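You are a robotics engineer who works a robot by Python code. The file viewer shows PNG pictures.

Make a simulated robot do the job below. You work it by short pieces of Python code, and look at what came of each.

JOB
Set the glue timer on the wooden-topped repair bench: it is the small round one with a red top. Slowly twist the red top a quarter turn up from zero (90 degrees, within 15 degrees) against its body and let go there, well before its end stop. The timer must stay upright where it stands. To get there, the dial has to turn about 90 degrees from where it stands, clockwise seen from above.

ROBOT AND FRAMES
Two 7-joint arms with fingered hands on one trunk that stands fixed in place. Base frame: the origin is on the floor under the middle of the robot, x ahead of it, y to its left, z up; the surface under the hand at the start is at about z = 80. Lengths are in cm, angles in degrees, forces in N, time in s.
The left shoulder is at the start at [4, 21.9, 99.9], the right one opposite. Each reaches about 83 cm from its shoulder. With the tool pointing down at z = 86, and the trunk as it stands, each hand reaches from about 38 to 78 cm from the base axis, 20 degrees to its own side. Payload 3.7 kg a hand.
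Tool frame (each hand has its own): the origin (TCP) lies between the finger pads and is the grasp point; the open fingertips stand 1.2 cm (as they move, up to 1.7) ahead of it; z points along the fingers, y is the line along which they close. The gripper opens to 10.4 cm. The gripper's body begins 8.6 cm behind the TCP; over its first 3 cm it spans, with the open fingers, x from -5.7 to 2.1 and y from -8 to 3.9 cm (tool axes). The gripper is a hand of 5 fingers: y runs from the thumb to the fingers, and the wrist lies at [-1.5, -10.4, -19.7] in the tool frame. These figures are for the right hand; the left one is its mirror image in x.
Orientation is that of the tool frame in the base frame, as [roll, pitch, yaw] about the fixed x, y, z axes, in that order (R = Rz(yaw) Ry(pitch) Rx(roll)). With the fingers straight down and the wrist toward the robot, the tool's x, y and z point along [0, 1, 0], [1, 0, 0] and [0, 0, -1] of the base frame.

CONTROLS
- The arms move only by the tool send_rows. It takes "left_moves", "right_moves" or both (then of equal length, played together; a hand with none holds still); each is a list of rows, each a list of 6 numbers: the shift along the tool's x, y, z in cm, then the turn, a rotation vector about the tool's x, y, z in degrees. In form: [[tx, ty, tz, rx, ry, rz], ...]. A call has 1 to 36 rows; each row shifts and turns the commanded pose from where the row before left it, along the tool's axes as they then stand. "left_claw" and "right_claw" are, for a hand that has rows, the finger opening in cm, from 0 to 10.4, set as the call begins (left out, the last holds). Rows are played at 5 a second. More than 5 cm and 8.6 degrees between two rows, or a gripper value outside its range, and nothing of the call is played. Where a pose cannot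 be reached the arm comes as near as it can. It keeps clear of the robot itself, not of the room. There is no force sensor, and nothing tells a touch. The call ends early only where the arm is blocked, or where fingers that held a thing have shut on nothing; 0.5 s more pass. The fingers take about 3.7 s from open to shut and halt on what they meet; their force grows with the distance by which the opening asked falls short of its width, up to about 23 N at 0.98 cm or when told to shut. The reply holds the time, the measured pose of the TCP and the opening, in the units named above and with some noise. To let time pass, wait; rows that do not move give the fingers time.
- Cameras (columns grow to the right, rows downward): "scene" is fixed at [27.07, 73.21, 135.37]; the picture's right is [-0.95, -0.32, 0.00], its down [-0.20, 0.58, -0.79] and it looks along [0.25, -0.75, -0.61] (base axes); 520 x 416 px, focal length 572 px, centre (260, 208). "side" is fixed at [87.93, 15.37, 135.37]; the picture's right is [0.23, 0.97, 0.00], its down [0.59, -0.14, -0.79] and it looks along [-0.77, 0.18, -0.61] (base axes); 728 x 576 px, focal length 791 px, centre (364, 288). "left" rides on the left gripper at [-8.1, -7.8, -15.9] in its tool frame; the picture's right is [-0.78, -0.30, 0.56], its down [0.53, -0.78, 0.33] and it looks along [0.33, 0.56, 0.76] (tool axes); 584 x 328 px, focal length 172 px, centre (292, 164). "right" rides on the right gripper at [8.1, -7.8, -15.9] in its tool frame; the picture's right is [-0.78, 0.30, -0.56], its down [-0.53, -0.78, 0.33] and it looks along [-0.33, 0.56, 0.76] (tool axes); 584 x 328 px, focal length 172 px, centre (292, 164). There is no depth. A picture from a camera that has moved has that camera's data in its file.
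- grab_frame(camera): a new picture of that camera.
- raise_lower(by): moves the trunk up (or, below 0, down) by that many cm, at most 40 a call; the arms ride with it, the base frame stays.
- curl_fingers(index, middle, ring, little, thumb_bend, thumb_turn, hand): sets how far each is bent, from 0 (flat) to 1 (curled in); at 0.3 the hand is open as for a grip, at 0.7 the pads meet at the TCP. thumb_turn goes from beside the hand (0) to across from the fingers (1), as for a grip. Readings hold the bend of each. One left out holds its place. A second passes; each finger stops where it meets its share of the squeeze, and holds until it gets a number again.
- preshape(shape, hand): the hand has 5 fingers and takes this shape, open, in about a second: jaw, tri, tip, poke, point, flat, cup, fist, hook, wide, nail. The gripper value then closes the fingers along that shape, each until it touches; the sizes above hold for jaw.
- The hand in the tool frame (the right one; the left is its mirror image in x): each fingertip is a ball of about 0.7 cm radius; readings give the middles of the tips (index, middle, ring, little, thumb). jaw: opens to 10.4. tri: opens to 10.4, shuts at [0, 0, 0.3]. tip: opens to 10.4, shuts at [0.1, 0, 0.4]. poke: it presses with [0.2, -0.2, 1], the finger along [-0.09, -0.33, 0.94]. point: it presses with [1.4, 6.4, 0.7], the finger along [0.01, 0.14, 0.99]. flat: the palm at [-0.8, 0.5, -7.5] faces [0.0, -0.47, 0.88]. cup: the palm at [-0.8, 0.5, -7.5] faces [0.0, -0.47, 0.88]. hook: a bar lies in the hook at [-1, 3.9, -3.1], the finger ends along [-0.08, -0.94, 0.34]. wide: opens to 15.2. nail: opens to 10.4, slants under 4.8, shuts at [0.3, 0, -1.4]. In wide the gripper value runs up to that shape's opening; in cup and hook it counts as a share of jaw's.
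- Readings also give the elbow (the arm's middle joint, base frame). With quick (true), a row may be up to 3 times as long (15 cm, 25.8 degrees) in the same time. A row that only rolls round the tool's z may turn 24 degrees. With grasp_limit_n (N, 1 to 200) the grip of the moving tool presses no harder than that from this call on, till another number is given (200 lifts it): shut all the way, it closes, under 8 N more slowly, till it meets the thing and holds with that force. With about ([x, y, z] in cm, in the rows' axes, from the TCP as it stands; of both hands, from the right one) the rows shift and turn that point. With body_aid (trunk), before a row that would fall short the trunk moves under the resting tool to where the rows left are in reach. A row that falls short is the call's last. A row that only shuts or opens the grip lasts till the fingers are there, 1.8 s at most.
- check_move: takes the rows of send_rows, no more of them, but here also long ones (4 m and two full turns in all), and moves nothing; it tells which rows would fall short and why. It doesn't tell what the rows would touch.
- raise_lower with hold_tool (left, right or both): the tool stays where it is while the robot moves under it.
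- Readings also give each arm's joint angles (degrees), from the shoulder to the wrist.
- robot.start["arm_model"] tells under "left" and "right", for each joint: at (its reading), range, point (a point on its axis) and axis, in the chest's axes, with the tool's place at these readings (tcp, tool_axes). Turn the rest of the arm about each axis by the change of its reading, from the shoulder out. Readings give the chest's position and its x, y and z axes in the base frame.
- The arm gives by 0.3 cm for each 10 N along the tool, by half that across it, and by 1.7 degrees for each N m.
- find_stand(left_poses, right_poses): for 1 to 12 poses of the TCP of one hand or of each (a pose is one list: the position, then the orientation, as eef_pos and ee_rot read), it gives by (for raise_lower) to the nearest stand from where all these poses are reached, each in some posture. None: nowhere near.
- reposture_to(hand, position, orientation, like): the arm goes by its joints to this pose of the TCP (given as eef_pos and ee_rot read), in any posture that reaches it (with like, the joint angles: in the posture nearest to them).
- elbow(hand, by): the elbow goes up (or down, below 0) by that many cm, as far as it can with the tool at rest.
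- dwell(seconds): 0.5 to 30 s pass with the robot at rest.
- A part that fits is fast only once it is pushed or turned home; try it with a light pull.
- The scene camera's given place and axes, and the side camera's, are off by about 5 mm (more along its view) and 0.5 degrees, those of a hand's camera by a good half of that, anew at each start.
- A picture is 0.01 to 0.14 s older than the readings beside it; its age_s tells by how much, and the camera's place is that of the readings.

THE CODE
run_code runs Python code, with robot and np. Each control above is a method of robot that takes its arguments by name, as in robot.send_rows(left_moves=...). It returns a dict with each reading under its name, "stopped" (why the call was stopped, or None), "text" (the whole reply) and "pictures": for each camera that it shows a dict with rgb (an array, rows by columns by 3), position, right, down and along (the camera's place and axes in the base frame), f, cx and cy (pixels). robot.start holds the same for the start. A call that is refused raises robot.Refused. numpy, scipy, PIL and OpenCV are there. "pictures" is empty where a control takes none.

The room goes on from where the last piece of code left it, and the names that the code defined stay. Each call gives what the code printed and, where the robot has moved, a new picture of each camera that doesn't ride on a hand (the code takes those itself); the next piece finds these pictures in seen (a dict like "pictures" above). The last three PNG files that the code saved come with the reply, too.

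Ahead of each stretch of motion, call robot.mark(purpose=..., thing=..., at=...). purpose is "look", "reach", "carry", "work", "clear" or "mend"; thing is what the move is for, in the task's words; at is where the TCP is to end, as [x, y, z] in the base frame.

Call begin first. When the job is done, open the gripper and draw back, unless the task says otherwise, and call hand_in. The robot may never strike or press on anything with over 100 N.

Request:
begin()

```text
The code runs in /workdir/runs/start0.
clock: 0.0
left_eef_pos: [33.21, 39.01, 105.03]
left_ee_rot: [-180.0, 0.0, 90.0]
left_finger_gap: 10.36
left_shape: jaw
left_bend: [0.3, 0.3, 0.3, 0.3, 0.3, 0.97]
left_fingertips: [[-0.62, 5.81, 0.34], [1.06, 5.92, 0.42], [2.76, 6.0, 0.02], [4.3, 5.74, -1.9], [-0.01, -5.87, 0.24]]
left_joint angles: [0.2, 96.7, 50.2, 115.0, 100.5, -99.6, 30.5]
left_elbow: [5.28, 53.14, 105.29]
right_eef_pos: [41.94, 7.55, 99.51]
right_ee_rot: [-179.9, 0.1, 90.0]
right_finger_gap: 10.38
right_shape: jaw
right_bend: [0.3, 0.3, 0.3, 0.3, 0.3, 0.97]
right_fingertips: [[0.64, 5.78, 0.35], [-1.18, 5.92, 0.44], [-2.82, 5.95, 0.03], [-4.28, 5.75, -1.91], [-0.06, -5.89, 0.17]]
right_joint angles: [114.5, 5.3, -78.4, 96.7, -101.4, 101.5, -91.0]
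right_elbow: [32.98, -23.07, 113.47]
trunk travel left (down, up): [-23.6, 23.5]
chest position: [-0.01, 0.3, 99.85]
chest axes: [[1.0, 0.0004, -0.0005], [-0.0004, 1.0, -0.0022], [0.0005, 0.0022, 1.0]]
at 0 s; pictures: scene, side
```

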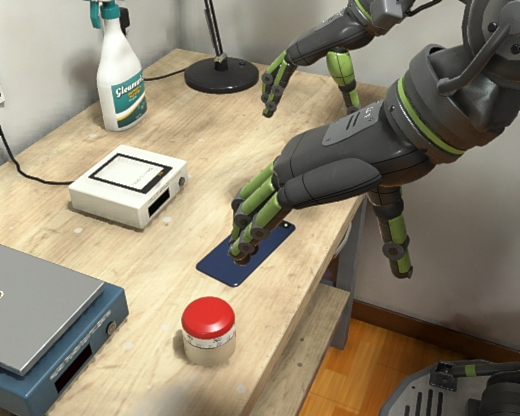

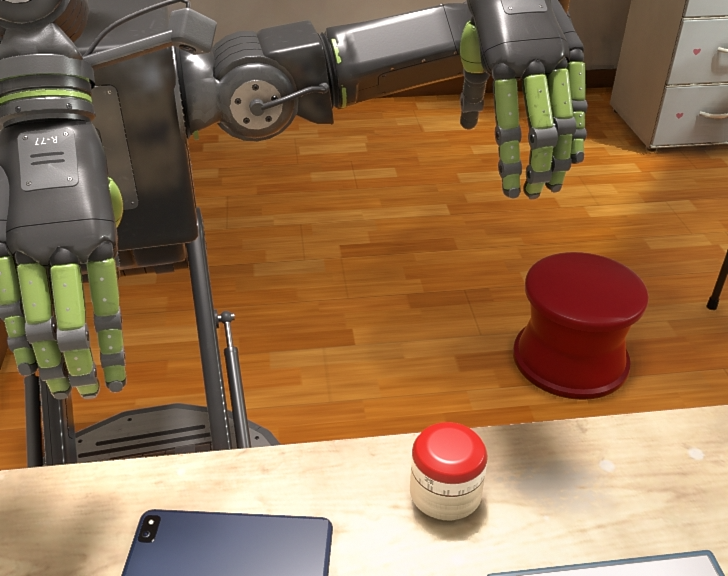

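```python
from PIL import Image
import cv2, json
S=robot.start
print(S.keys())
print(S['arm_model'])
P=S['pictures']
for k,v in P.items():
    print(k,{a:b for a,b in v.items() if a!='rgb'})
def crop(p,box,s,name):
    im=Image.fromarray(p['rgb']).crop(box)
    im=im.resize((im.width*s,im.height*s),Image.LANCZOS); im.save(name)
crop(P['scene'],(160,280,260,380),9,'a.png')
crop(P['side'],(390,410,510,540),8,'b.png')
l=robot.grab_frame(camera='left')
print(l.keys())
Image.fromarray(l['pictures']['left']['rgb']).resize((1168,656)).save('c.png')
```

```text
dict_keys(['stopped', 'text', 'clock', 'left_eef_pos', 'left_ee_rot', 'left_finger_gap', 'left_shape', 'left_bend', 'left_fingertips', 'left_joint angles', 'left_elbow', 'right_eef_pos', 'right_ee_rot', 'right_finger_gap', 'right_shape', 'right_bend', 'right_fingertips', 'right_joint angles', 'right_elbow', 'trunk travel left (down, up)', 'chest position', 'chest axes', 'pictures', 'arm_model'])
{'left': {'at': [0.19, 96.69, 50.22, 115.01, 100.52, -99.64, 30.47], 'range': [[-66.0, 170.0], [-23.0, 147.0], [-147.0, 147.0], [2.0, 144.0], [-164.0, 164.0], [-115.0, 115.0], [-172.0, 172.0]], 'point': [[3.95, 14.84, 0.09], [3.95, 21.69, 0.11], [3.95, 31.14, 1.24], [5.21, 53.0, 5.41], [11.16, 50.02, 12.3], [22.65, 40.01, 25.11], [25.97, 40.03, 20.72]], 'axis': [[0.0, -1.0, -0.0022], [1.0, 0.0, 0.0039], [0.0004, -0.9929, -0.1188], [0.771, 0.076, -0.6323], [-0.5774, 0.5025, -0.6436], [-0.4051, -0.8607, -0.3086], [-0.6023, -0.0027, 0.7983]], 'slides': [False, False, False, False, False, False, False], 'tcp': [33.11, 38.58, 5.39], 'tool_axes': [[0.0003, 1.0, 0.0037], [1.0, -0.0003, 0.0006], [0.0006, 0.0037, -1.0]]}, 'right': {'at': [114.46, 5.3, -78.42, 96.68, -101.4, 101.5, -91.01], 'range': [[-66.0, 170.0], [-23.0, 147.0], [-147.0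, 147.0], [2.0, 144.0], [-164.0, 164.0], [-115.0, 115.0], [-172.0, 172.0]], 'point': [[3.95, -15.29, 0.03], [3.95, -22.14, 0.01], [12.58, -23.02, 3.94], [32.69, -23.15, 13.54], [33.5, -13.93, 16.03], [31.38, 5.57, 19.48], [34.69, 5.58, 15.08]], 'axis': [[0.0, -1.0, -0.0022], [0.4146, 0.002, -0.91], [0.9061, -0.0933, 0.4126], [-0.423, -0.2018, 0.8834], [-0.1062, 0.9792, 0.1729], [-0.7985, 0.0196, -0.6016], [0.6018, 0.0027, -0.7987]], 'slides': [False, False, False, False, False, False, False], 'tcp': [41.83, 7.13, -0.24], 'tool_axes': [[0.0, 1.0, 0.0034], [1.0, 0.0, 0.0], [0.0, 0.0034, -1.0]]}}
scene {'position': array([ 27.07,  73.21, 135.37]), 'right': array([-0.9473, -0.3204,  0.    ]), 'down': array([-0.1954,  0.5777, -0.7925]), 'along': array([ 0.254 , -0.7507, -0.6098]), 'f': 571.5, 'cx': 260.0, 'cy': 208.0, 'age_s': 0.079}
right {'position': array([ 33.98,  15.77, 115.39]), 'right': array([ 0.2963, -0.775 ,  0.5581]), 'down': array([-0.7766, -0.5357, -0.3316]), 'along': array([ 0.556 , -0.3352, -0.7606]), 'f': 171.6, 'cx': 292.0, 'cy': 164.0, 'age_s': 0.034}
left {'position': array([ 25.32,  31.03, 120.97]), 'right': array([-0.2958, -0.7773, -0.5552]), 'down': array([-0.7769,  0.534 , -0.3335]), 'along': array([ 0.5558,  0.3327, -0.7618]), 'f': 171.6, 'cx': 292.0, 'cy': 164.0, 'age_s': 0.017}
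side {'position': array([ 87.93,  15.37, 135.37]), 'right': array([0.2264, 0.974 , 0.    ]), 'down': array([ 0.5941, -0.1381, -0.7925]), 'along': array([-0.7719,  0.1794, -0.6099]), 'f': 791.3, 'cx': 364.0, 'cy': 288.0, 'age_s': 0.074}
dict_keys(['stopped', 'text', 'taken', 'pictures'])
at 0 s; pictures: a.png, b.png, c.png
```

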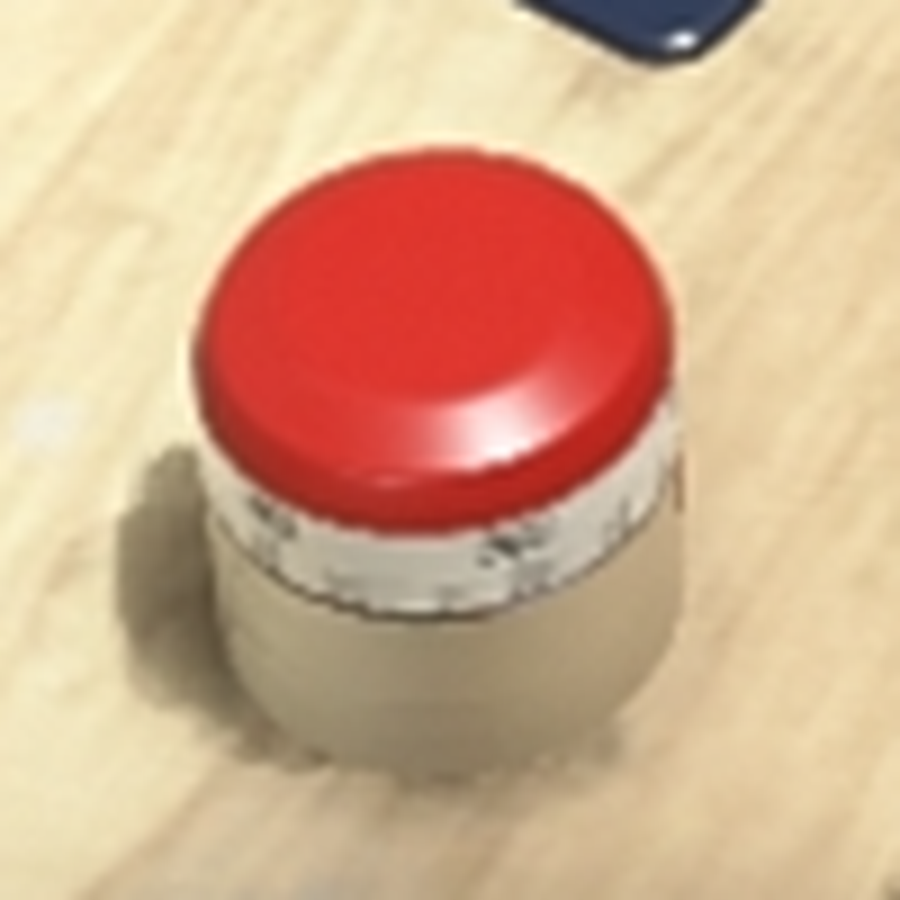

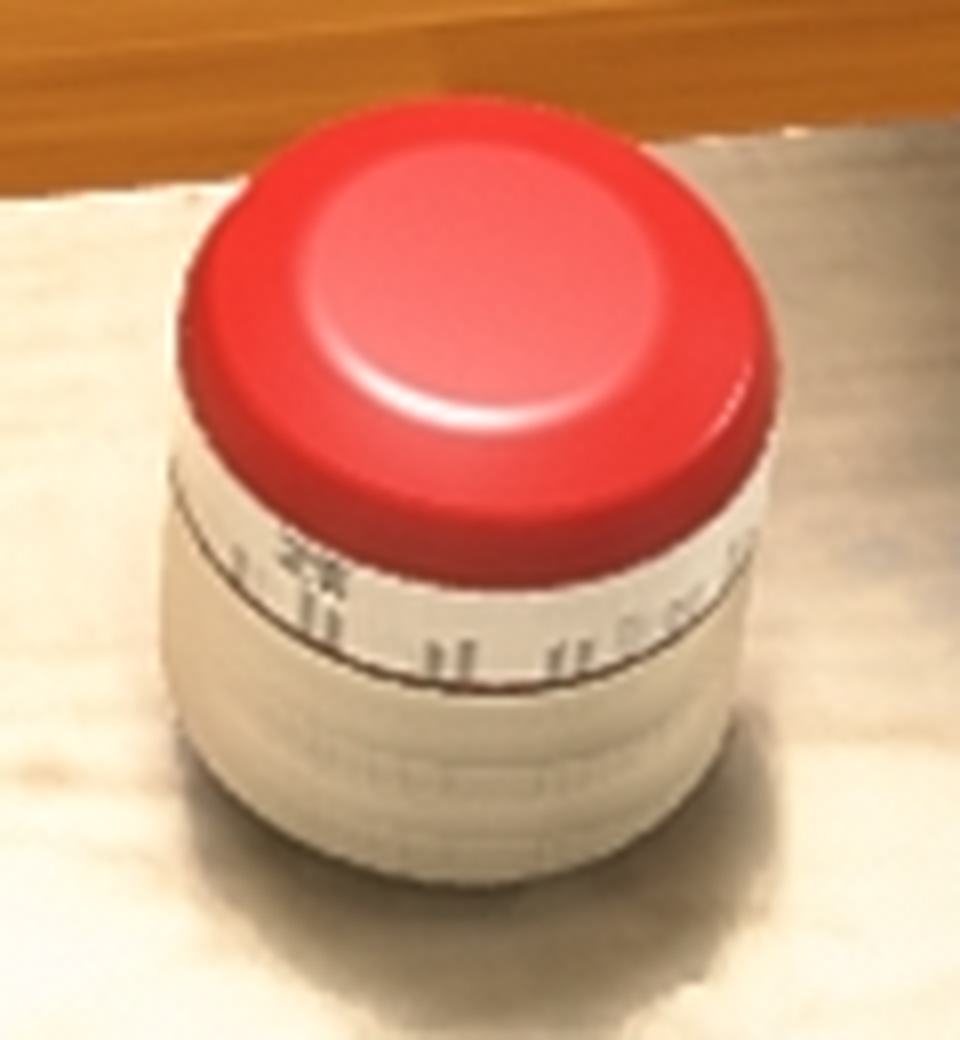

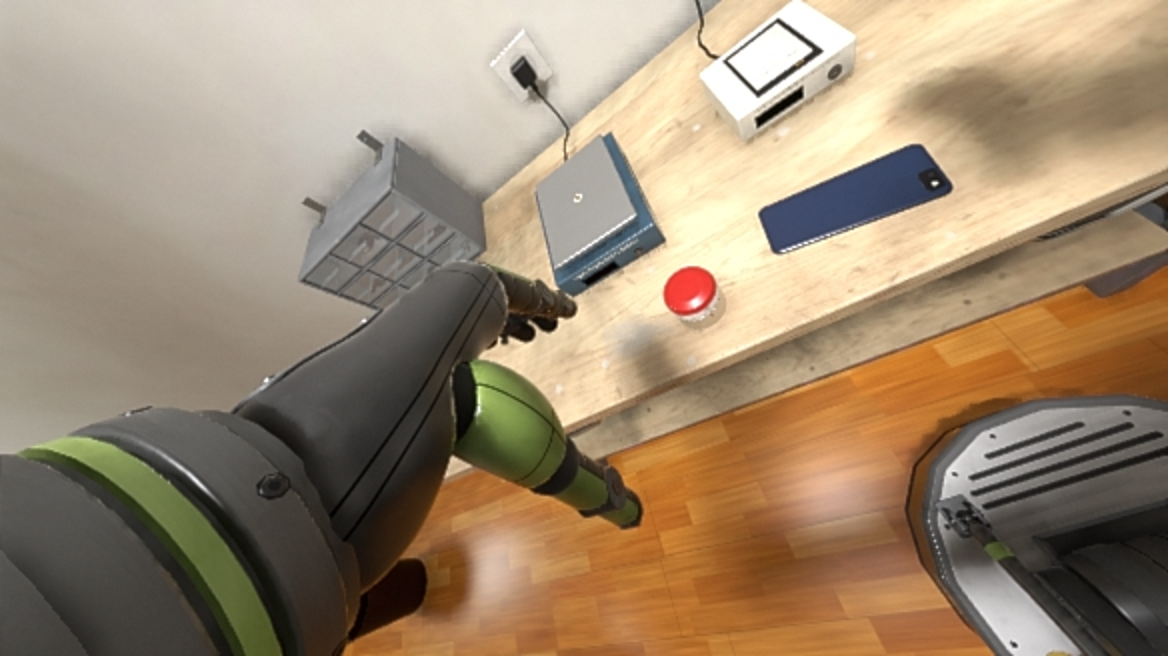

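```python
def grab(c): return robot.grab_frame(camera=c)['pictures'][c]
def avg(c,n=8):
    ps=[grab(c) for _ in range(n)]
    p=dict(ps[-1]); p['rgb']=np.mean([q['rgb'].astype(float) for q in ps],0).round().astype(np.uint8)
    for k in ['position','right','down','along']: p[k]=np.mean([q[k] for q in ps],0)
    return p
A0={c:avg(c) for c in ['scene','side','left','right']}
def ray(p,u,v):
    d=np.array(p['along'])+np.array(p['right'])*(u-p['cx'])/p['f']+np.array(p['down'])*(v-p['cy'])/p['f']
    return np.array(p['position']),d/np.linalg.norm(d)
def proj(p,X):
    d=np.atleast_2d(X)-p['position']
    z=d@p['along']
    return np.stack([p['cx']+p['f']*(d@p['right'])/z,p['cy']+p['f']*(d@p['down'])/z],-1)
def tri(rs):
    A=np.zeros((3,3));b=np.zeros(3)
    for o,d in rs:
        M=np.eye(3)-np.outer(d,d);A+=M;b+=M@o
    X=np.linalg.solve(A,b)
    return X,[np.linalg.norm(np.cross(X-o,d)) for o,d in rs]
def onz(p,u,v,z):
    o,d=ray(p,u,v);return o+d*(z-o[2])/d[2]
Image.fromarray(A0['right']['rgb']).resize((1168,656),Image.LANCZOS).save('a.png')
crop(A0['left'],(320,120,380,175),16,'b.png')
crop(A0['side'],(390,410,510,540),8,'c.png')
print(tri([ray(A0['scene'],160+432/9,280+298/9),ray(A0['side'],390+481/8,410+283/8),ray(A0['left'],344.5,144.5)]))
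print(tri([ray(A0['scene'],160+432/9,280+298/9),ray(A0['side'],390+481/8,410+283/8)]))
```

```text
(array([47.1802028 , 32.33146658, 85.45368407]), [np.float64(0.18057154296558356), np.float64(0.24223706835657177), np.float64(0.12991907271551104)])
(array([47.10798925, 32.29500666, 85.35274431]), [np.float64(0.1945776271775094), np.float64(0.19457762717750374)])
at 0 s; pictures: a.png, b.png, c.png
```

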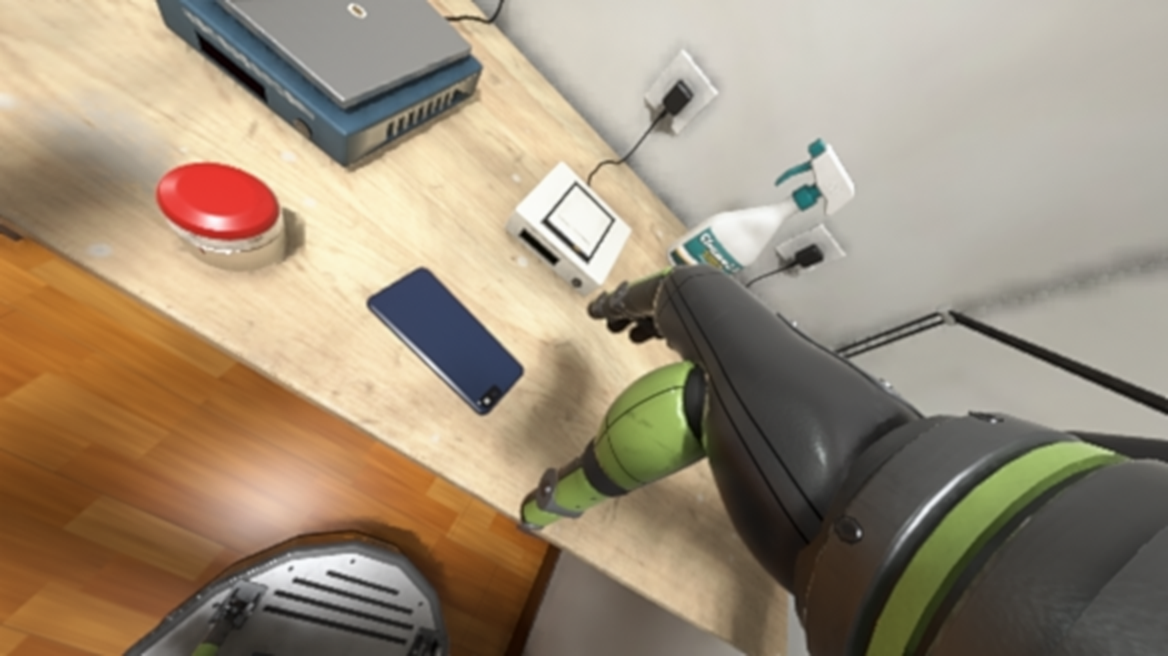

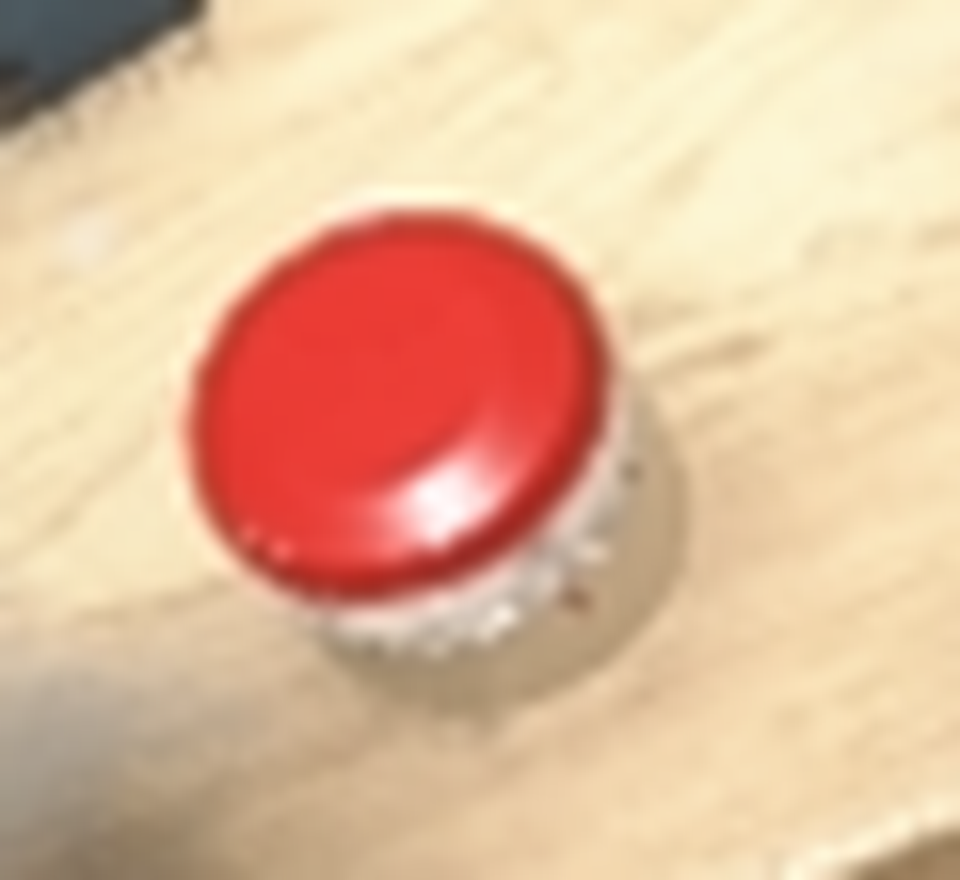

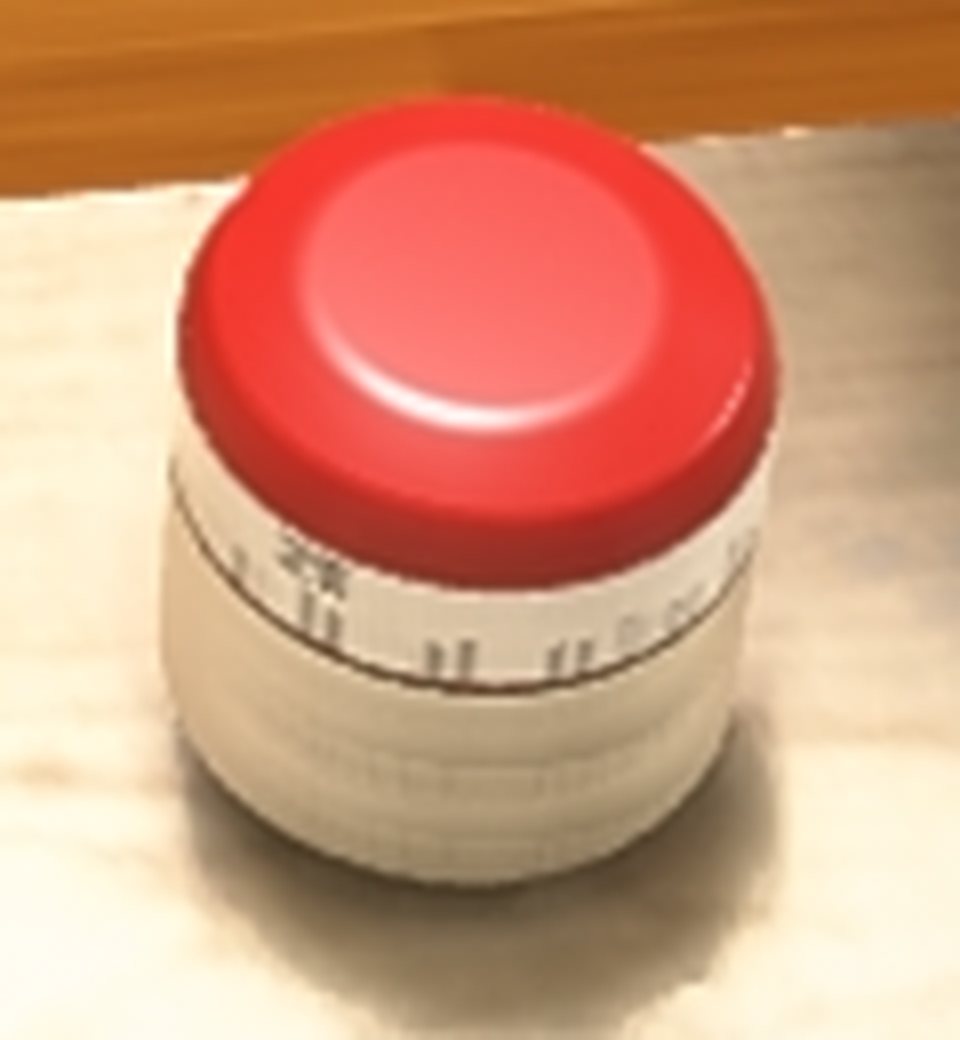

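```python
sc,sd,lc,rc=[A0[c] for c in ['scene','side','left','right']]
from scipy.optimize import least_squares
def circ(c,r,z,n=720):
    a=np.linspace(0,2*np.pi,n);return np.stack([c[0]+r*np.cos(a),c[1]+r*np.sin(a),np.full(n,z)],-1)
def dist(p,pts,C):
    q=proj(p,C);return np.min(np.linalg.norm(np.array(pts)[:,None]-q[None],axis=2),1)
SD=lambda L:[(390+u/8,410+v/8) for u,v in L]
SC=lambda L:[(160+u/9,280+v/9) for u,v in L]
obs={'top':(SD([(300,275),(480,140),(665,295),(490,432),(360,385),(610,392),(600,175),(350,180)]),[]),
'redlow':(SD([(200,445),(285,520),(400,577),(500,592),(620,570),(720,505),(770,430)]),SC([(215,440),(290,505),(420,537),(530,515),(620,455),(665,395)])),
'seam':(SD([(175,490),(230,580),(320,650),(410,680),(500,690),(610,672),(700,618),(745,560)]),SC([(220,525),(280,585),(350,610),(430,620),(520,605),(600,560),(660,500)])),
'bot':(SD([(200,755),(280,830),(380,875),(470,885),(570,870),(660,815),(720,735)]),SC([(240,690),(310,755),(430,785),(540,760),(620,700)]))}
def res(x):
    o=[]
    for i,(k,(a,b)) in enumerate(obs.items()):
        C=circ(x[:2],x[2+2*i],x[3+2*i],3000)
        o+=list(dist(sd,a,C))
        if b:o+=list(dist(sc,b,C))
    return o
r=least_squares(res,[47.15,32.3,1.8,85.4,3.1,84,3.1,82.5,2.9,80],diff_step=1e-4)
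print(r.x.round(2),np.abs(r.fun).max())
print('spot',tri([ray(sc,242,389),ray(sd,607,466),ray(rc,49.5,125),ray(lc,345,180.5)]))
print('phone cam',tri([ray(sc,286.5,225.5),ray(sd,149.5,528),ray(rc,245,199),ray(lc,465.5,89.5)]))
for n,p,pts in [('edge',sd,[(0,470),(728,404)]),('phone',sc,[(196,266),(235,287),(297,225)]),('scale',sc,[(130,316),(52,412)]),('scale',rc,[(175,85),(240,48),(83,12)]),('scale',lc,[(332.5,120.5),(287,148)])]:
    print(n,[onz(p,*q,79.8).round(1) for q in pts])
print('scale top corner',tri([ray(sc,124,289),ray(sd,487,575),ray(rc,173,68)]))
import PIL.ImageDraw as D
def over(p,box,s,name,curves):
    im=Image.fromarray(p['rgb']).crop(box);im=im.resize((im.width*s,im.height*s),Image.LANCZOS);d=D.Draw(im)
    for C in curves:
        q=(proj(p,C)-box[:2])*s;d.line([tuple(t) for t in q],fill=(0,0,255))
    im.save(name)
cv=[circ(r.x[:2],r.x[2+2*i],r.x[3+2*i]) for i in range(4)]
over(sd,(390,410,510,540),8,'a.png',cv);over(rc,(65,70,160,145),10,'b.png',cv);over(lc,(320,120,380,175),16,'c.png',cv)
```

```text
[47.01 32.25  1.91 85.44  3.1  84.34  3.19 82.87  3.11 79.52] 3.3851195667910003
spot (array([43.4309072 , 40.04001174, 78.86646761]), [np.float64(3.593753628740389), np.float64(8.21601148592829), np.float64(2.518836378030092), np.float64(2.8417678072028996)])
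phone cam (array([45.43108497,  7.31044854, 79.90731873]), [np.float64(0.5259169571368534), np.float64(0.20098927810075437), np.float64(0.06020922416599447), np.float64(0.5259174255474335)])
edge [array([36.1, -5.7, 79.8]), array([43.5, 61.8, 79.8])]
phone [array([54.5, 20.4, 79.8]), array([47.8, 22.5, 79.8]), array([43.5,  7. , 79.8])]
scale [array([58.7, 31.6, 79.8]), array([60. , 46.6, 79.8])]
scale [array([59.6, 31.6, 79.8]), array([84. , 29. , 79.8]), array([61.4, 49.4, 79.8])]
scale [array([60.1, 31.7, 79.8]), array([62. , 48.6, 79.8])]
scale top corner (array([58.6987085 , 31.49038366, 84.85456011]), [np.float64(0.21164664928059673), np.float64(0.3354970799983732), np.float64(0.21176074933860653)])
at 0 s; pictures: a.png, b.png, c.png
```

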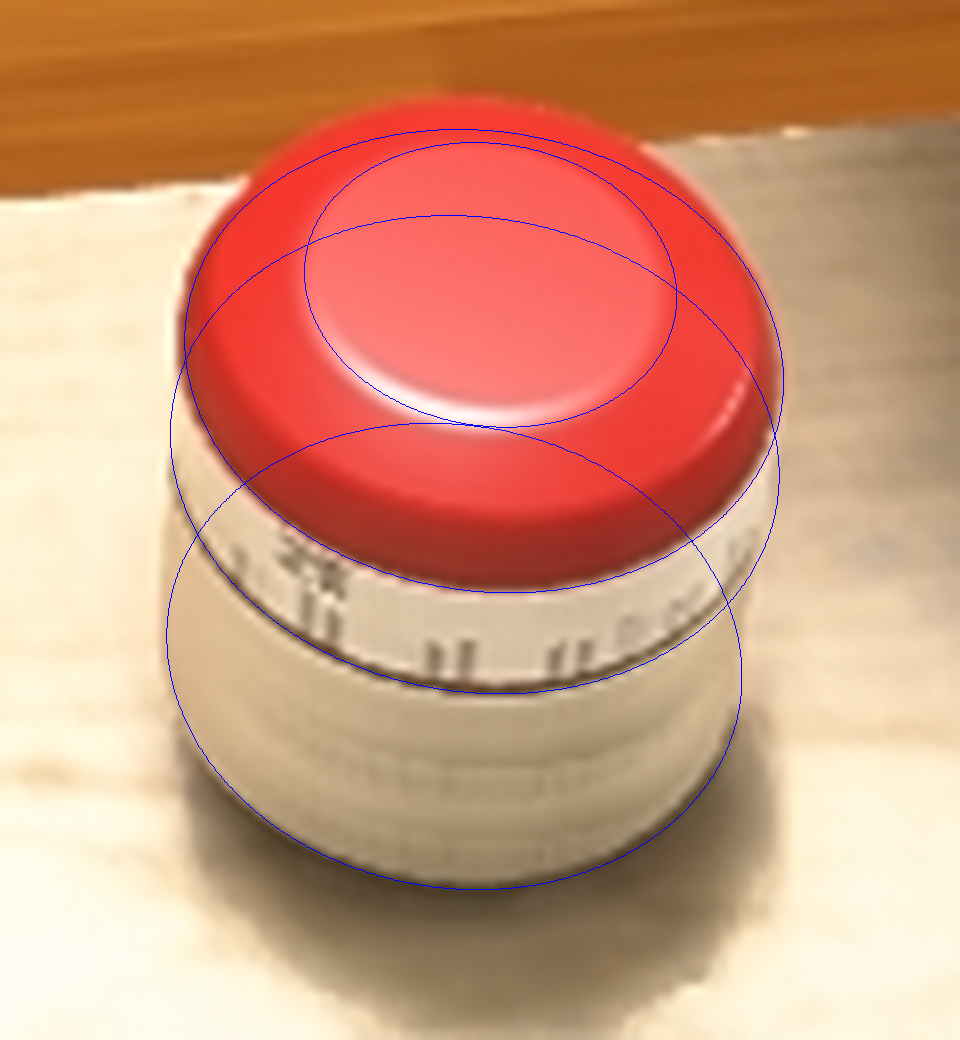

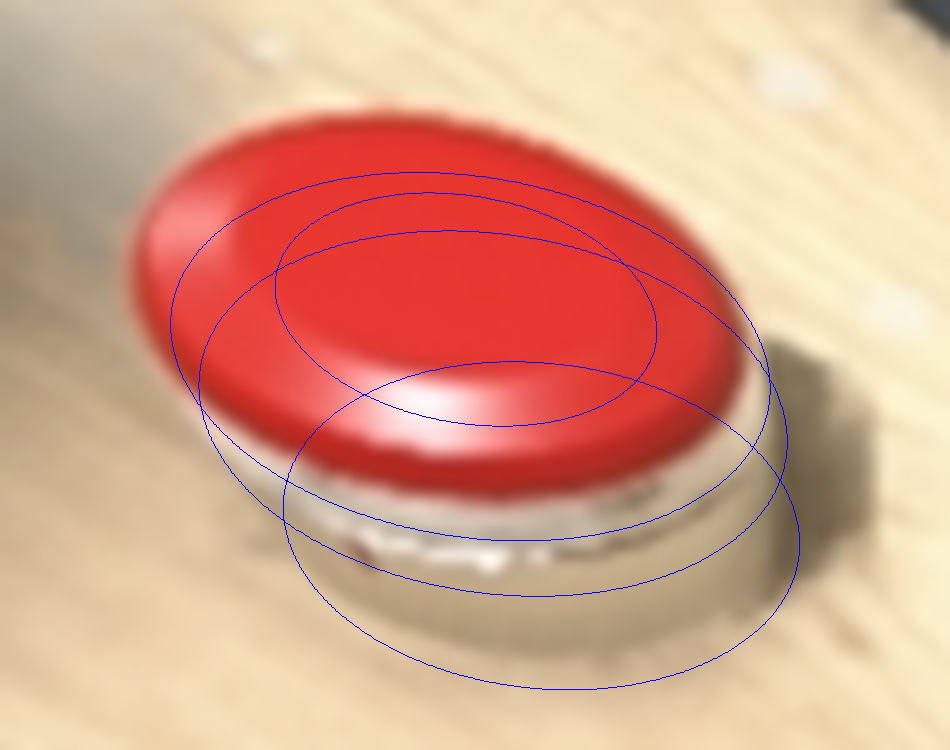

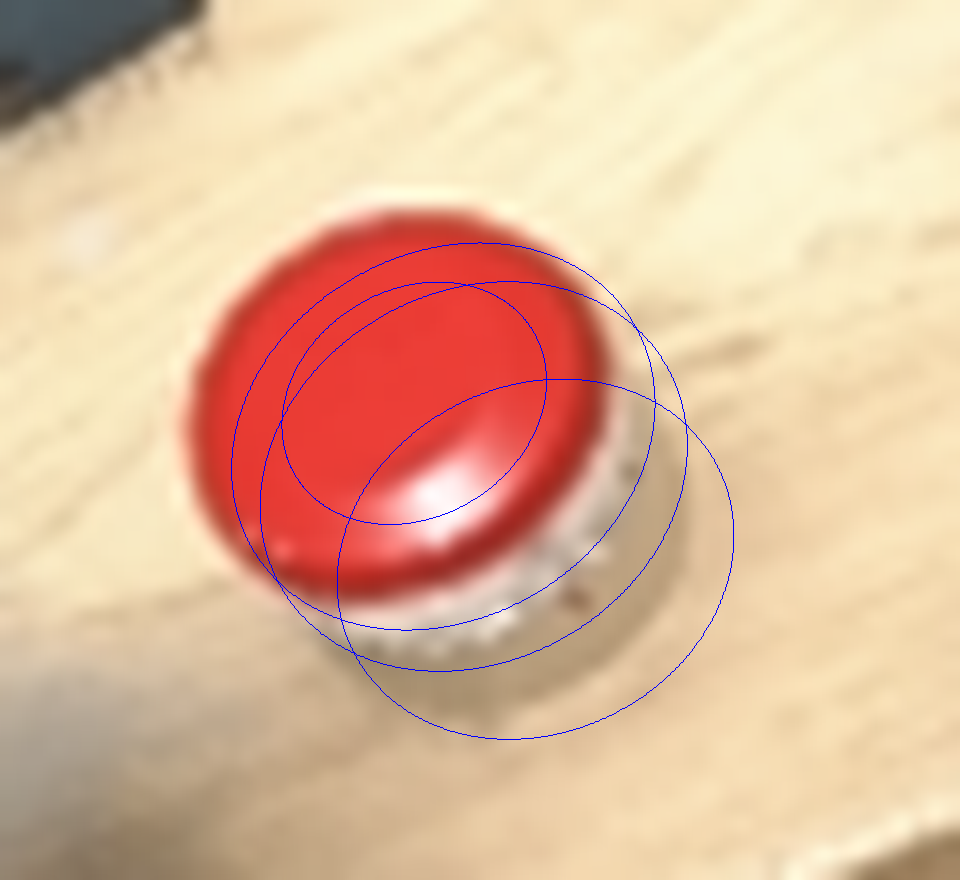

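```python
from scipy.spatial.transform import Rotation as Rot, Slerp
def pose(r,h): return np.array(r[h+'_eef_pos']),Rot.from_euler('xyz',r[h+'_ee_rot'],degrees=True).as_matrix()
def tips(r,h):
    p,R=pose(r,h);return p+np.array(r[h+'_fingertips'])@R.T
def tipim(p,T,box,s,rad=0.7):
    im=Image.fromarray(p['rgb']).crop(box);im=im.resize((im.width*s,im.height*s),Image.LANCZOS);d=D.Draw(im)
    for X in T:
        q=(proj(p,X)[0]-box[:2])*s;rr=rad*p['f']/((X-p['position'])@p['along'])*s
        if rr>0:d.ellipse([q[0]-rr,q[1]-rr,q[0]+rr,q[1]+rr],outline=(255,0,255))
    return im
def cat(ims,name):
    W=sum(i.width for i in ims);H=max(i.height for i in ims);o=Image.new('RGB',(W,H));x=0
    for i in ims:o.paste(i,(x,0));x+=i.width
    o.save(name)
TL,TR=tips(S,'left'),tips(S,'right')
cat([tipim(sd,TL,(450,50,600,210),5),tipim(sd,TR,(0,250,150,410),5)],'a.png')
cat([tipim(sc,TL,(215,150,425,290),4),tipim(sc,TR,(250,30,380,130),5)],'b.png')
cat([tipim(lc,TL,(220,120,340,280),6),tipim(rc,TR,(244,120,364,280),6)],'c.png')
```

```text
at 0 s; pictures: a.png, b.png, c.png
```

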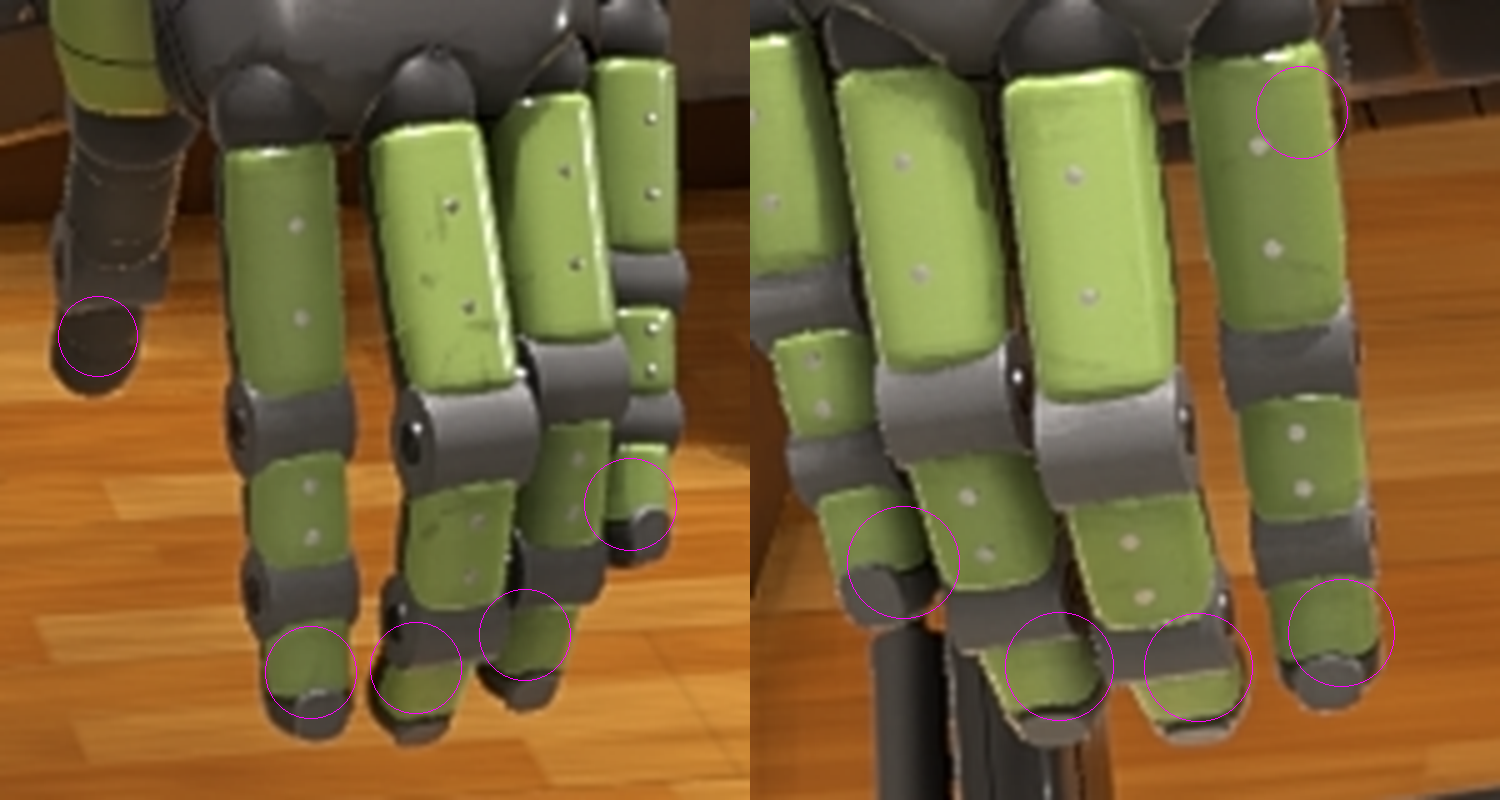

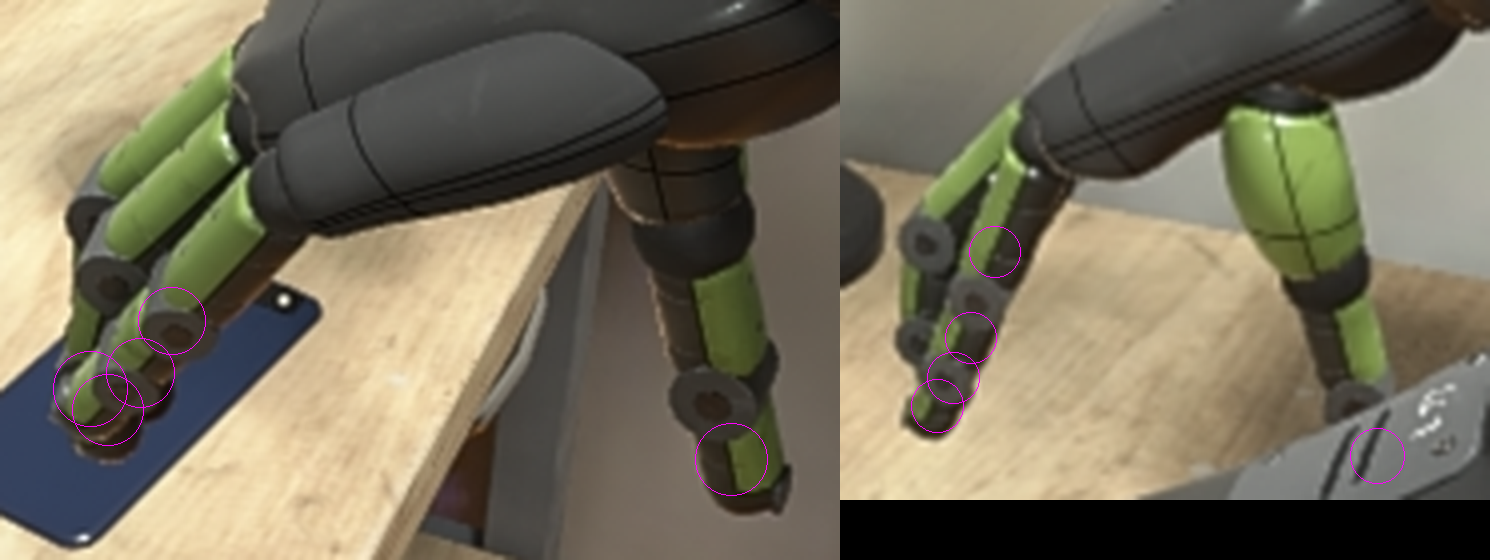

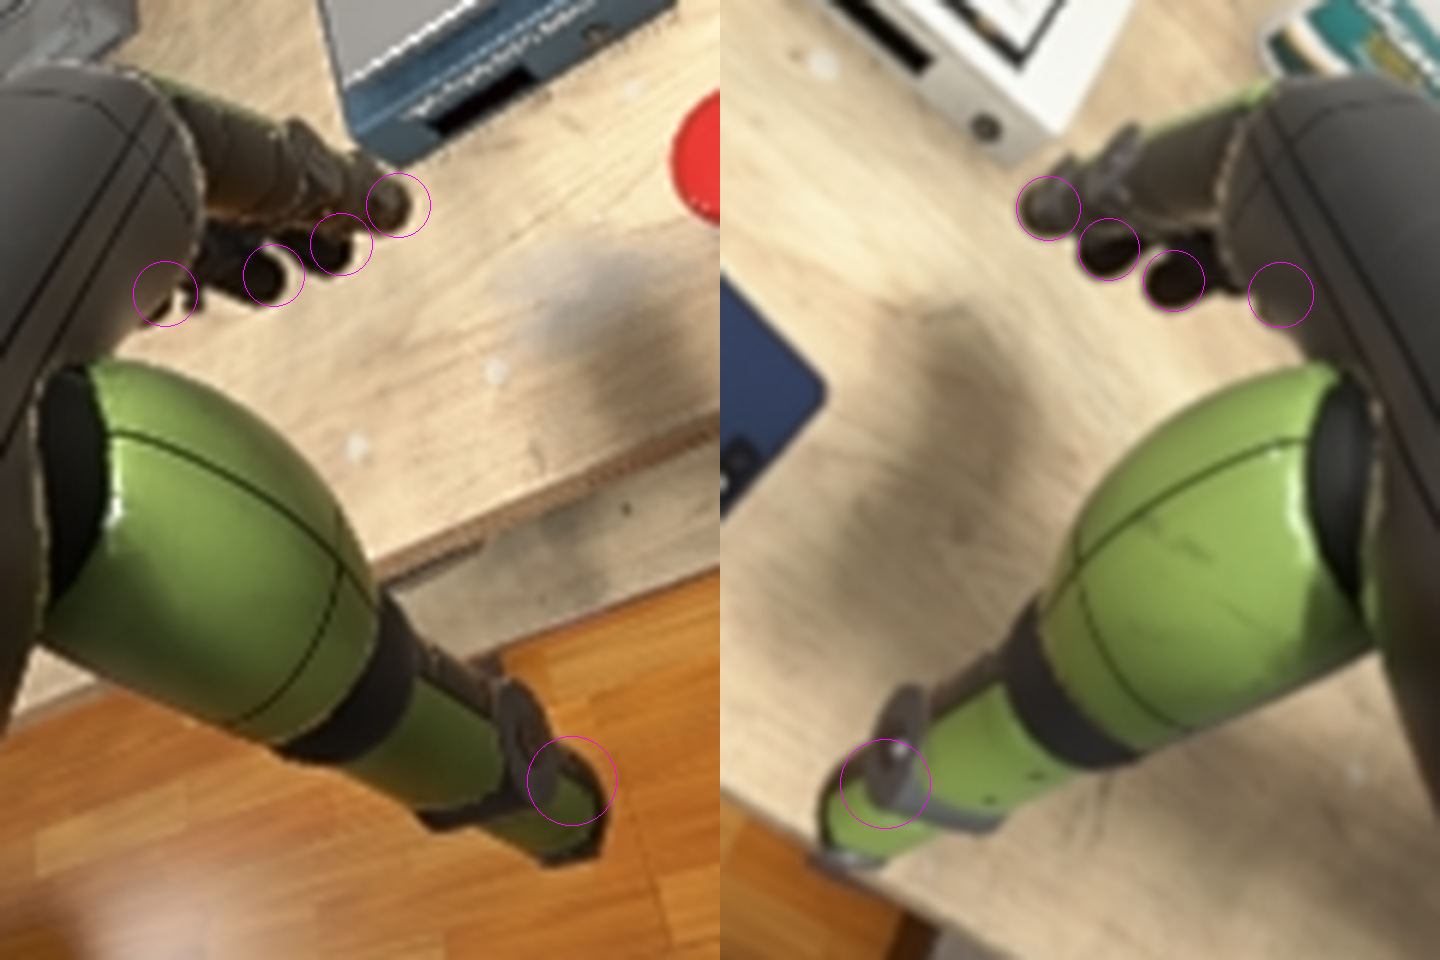

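```python
def ortho(p,z,xr=(34,66),yr=(0,60),s=12):
    xs=np.arange(xr[1],xr[0],-1/s);ys=np.arange(yr[1],yr[0],-1/s)
    Y,X=np.meshgrid(ys,xs);q=proj(p,np.stack([X.ravel(),Y.ravel(),np.full(X.size,z)],-1)).reshape(*X.shape,2).astype(np.float32)-0.5
    return cv2.remap(p['rgb'],q[...,0],q[...,1],cv2.INTER_CUBIC)
O=[ortho(p,79.8) for p in (sc,sd,lc,rc)]
Image.fromarray(np.vstack([np.hstack(O[:2]),np.hstack(O[2:])])).save('a.png')
crop(sc,(0,130,340,416),4,'b.png')
crop(lc,(250,0,520,230),5,'c.png')
```

```text
at 0 s; pictures: a.png, b.png, c.png
```

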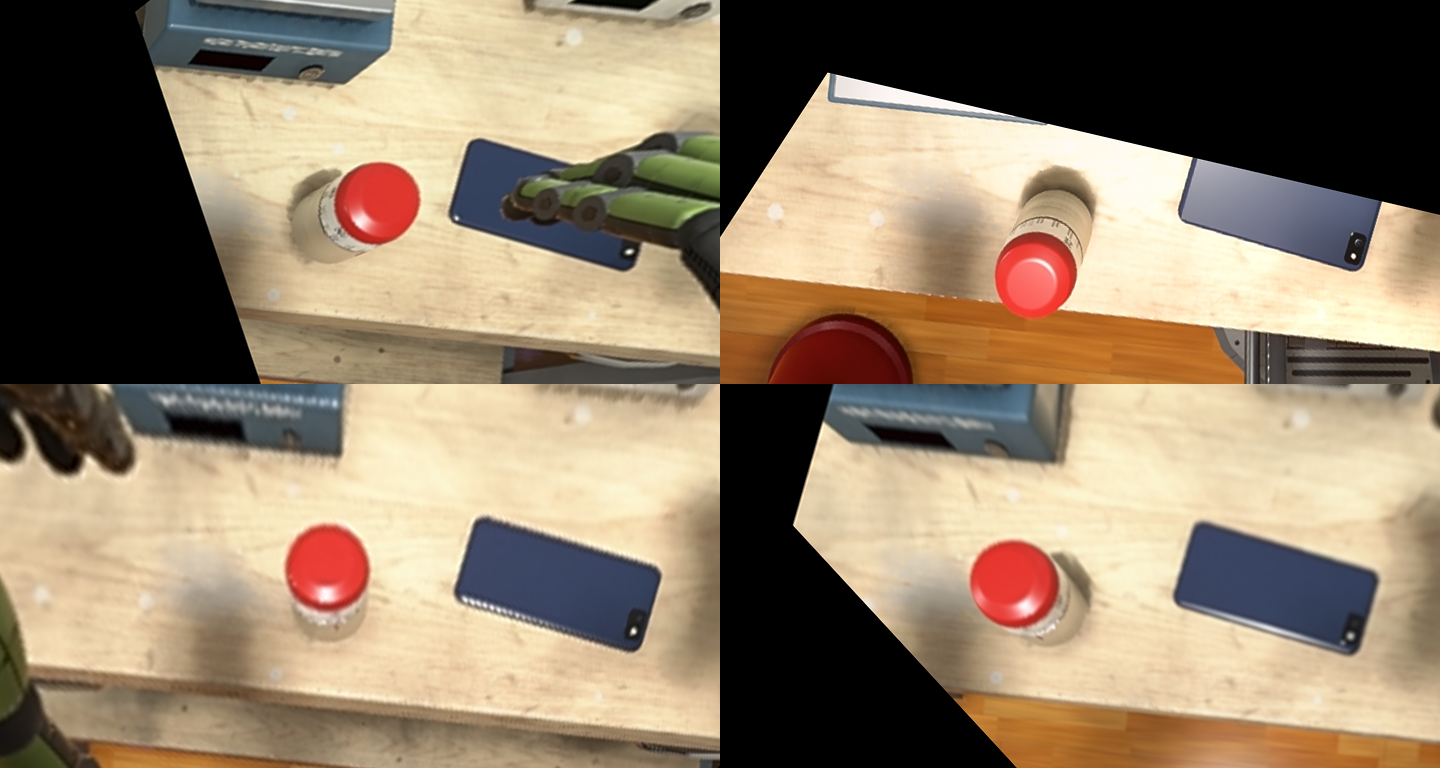

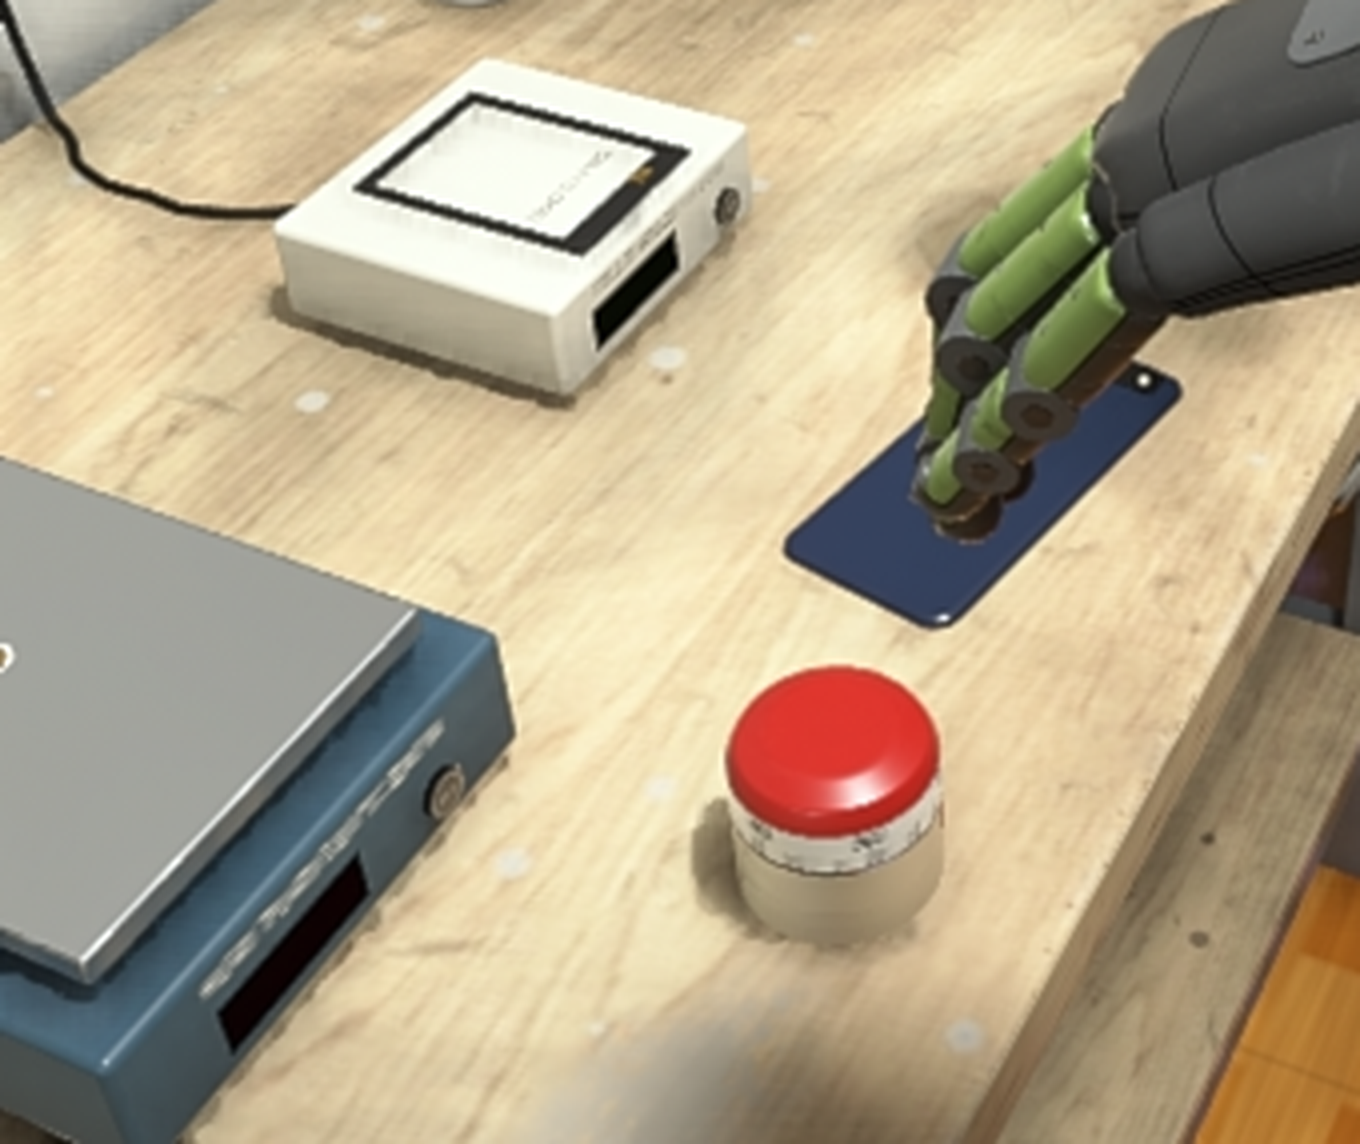

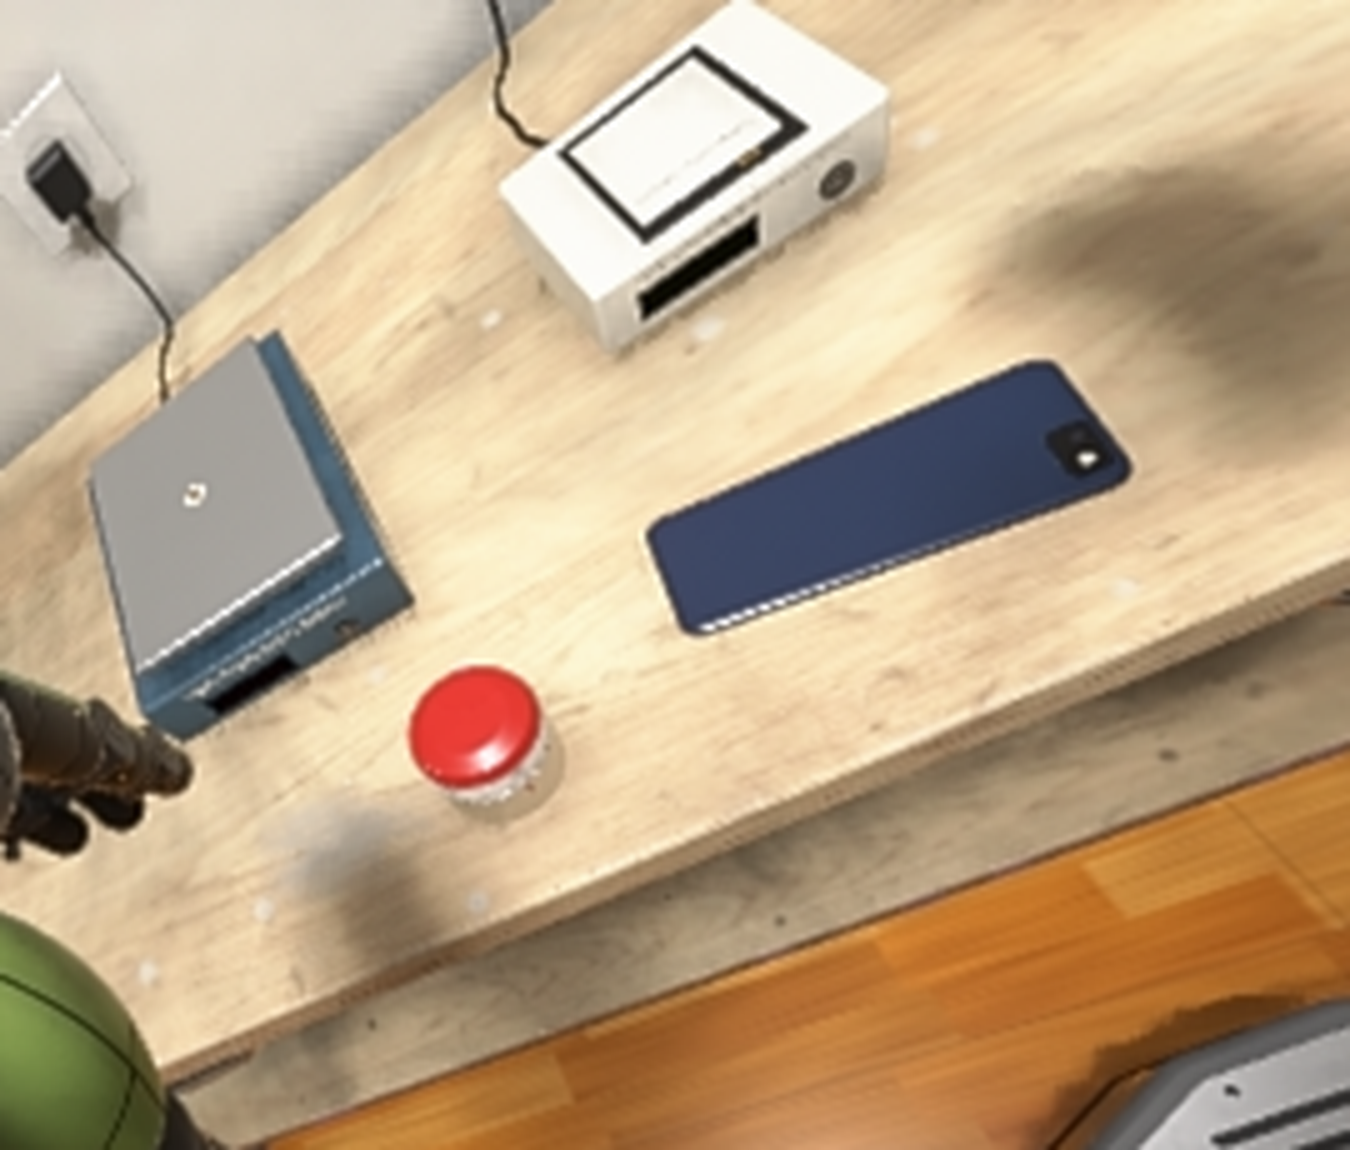

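```python
crop(rc,(0,0,330,260),4,'d.png')
crop(sd,(100,390,728,576),3,'e.png')
```

```text
at 0 s; pictures: d.png, e.png
```

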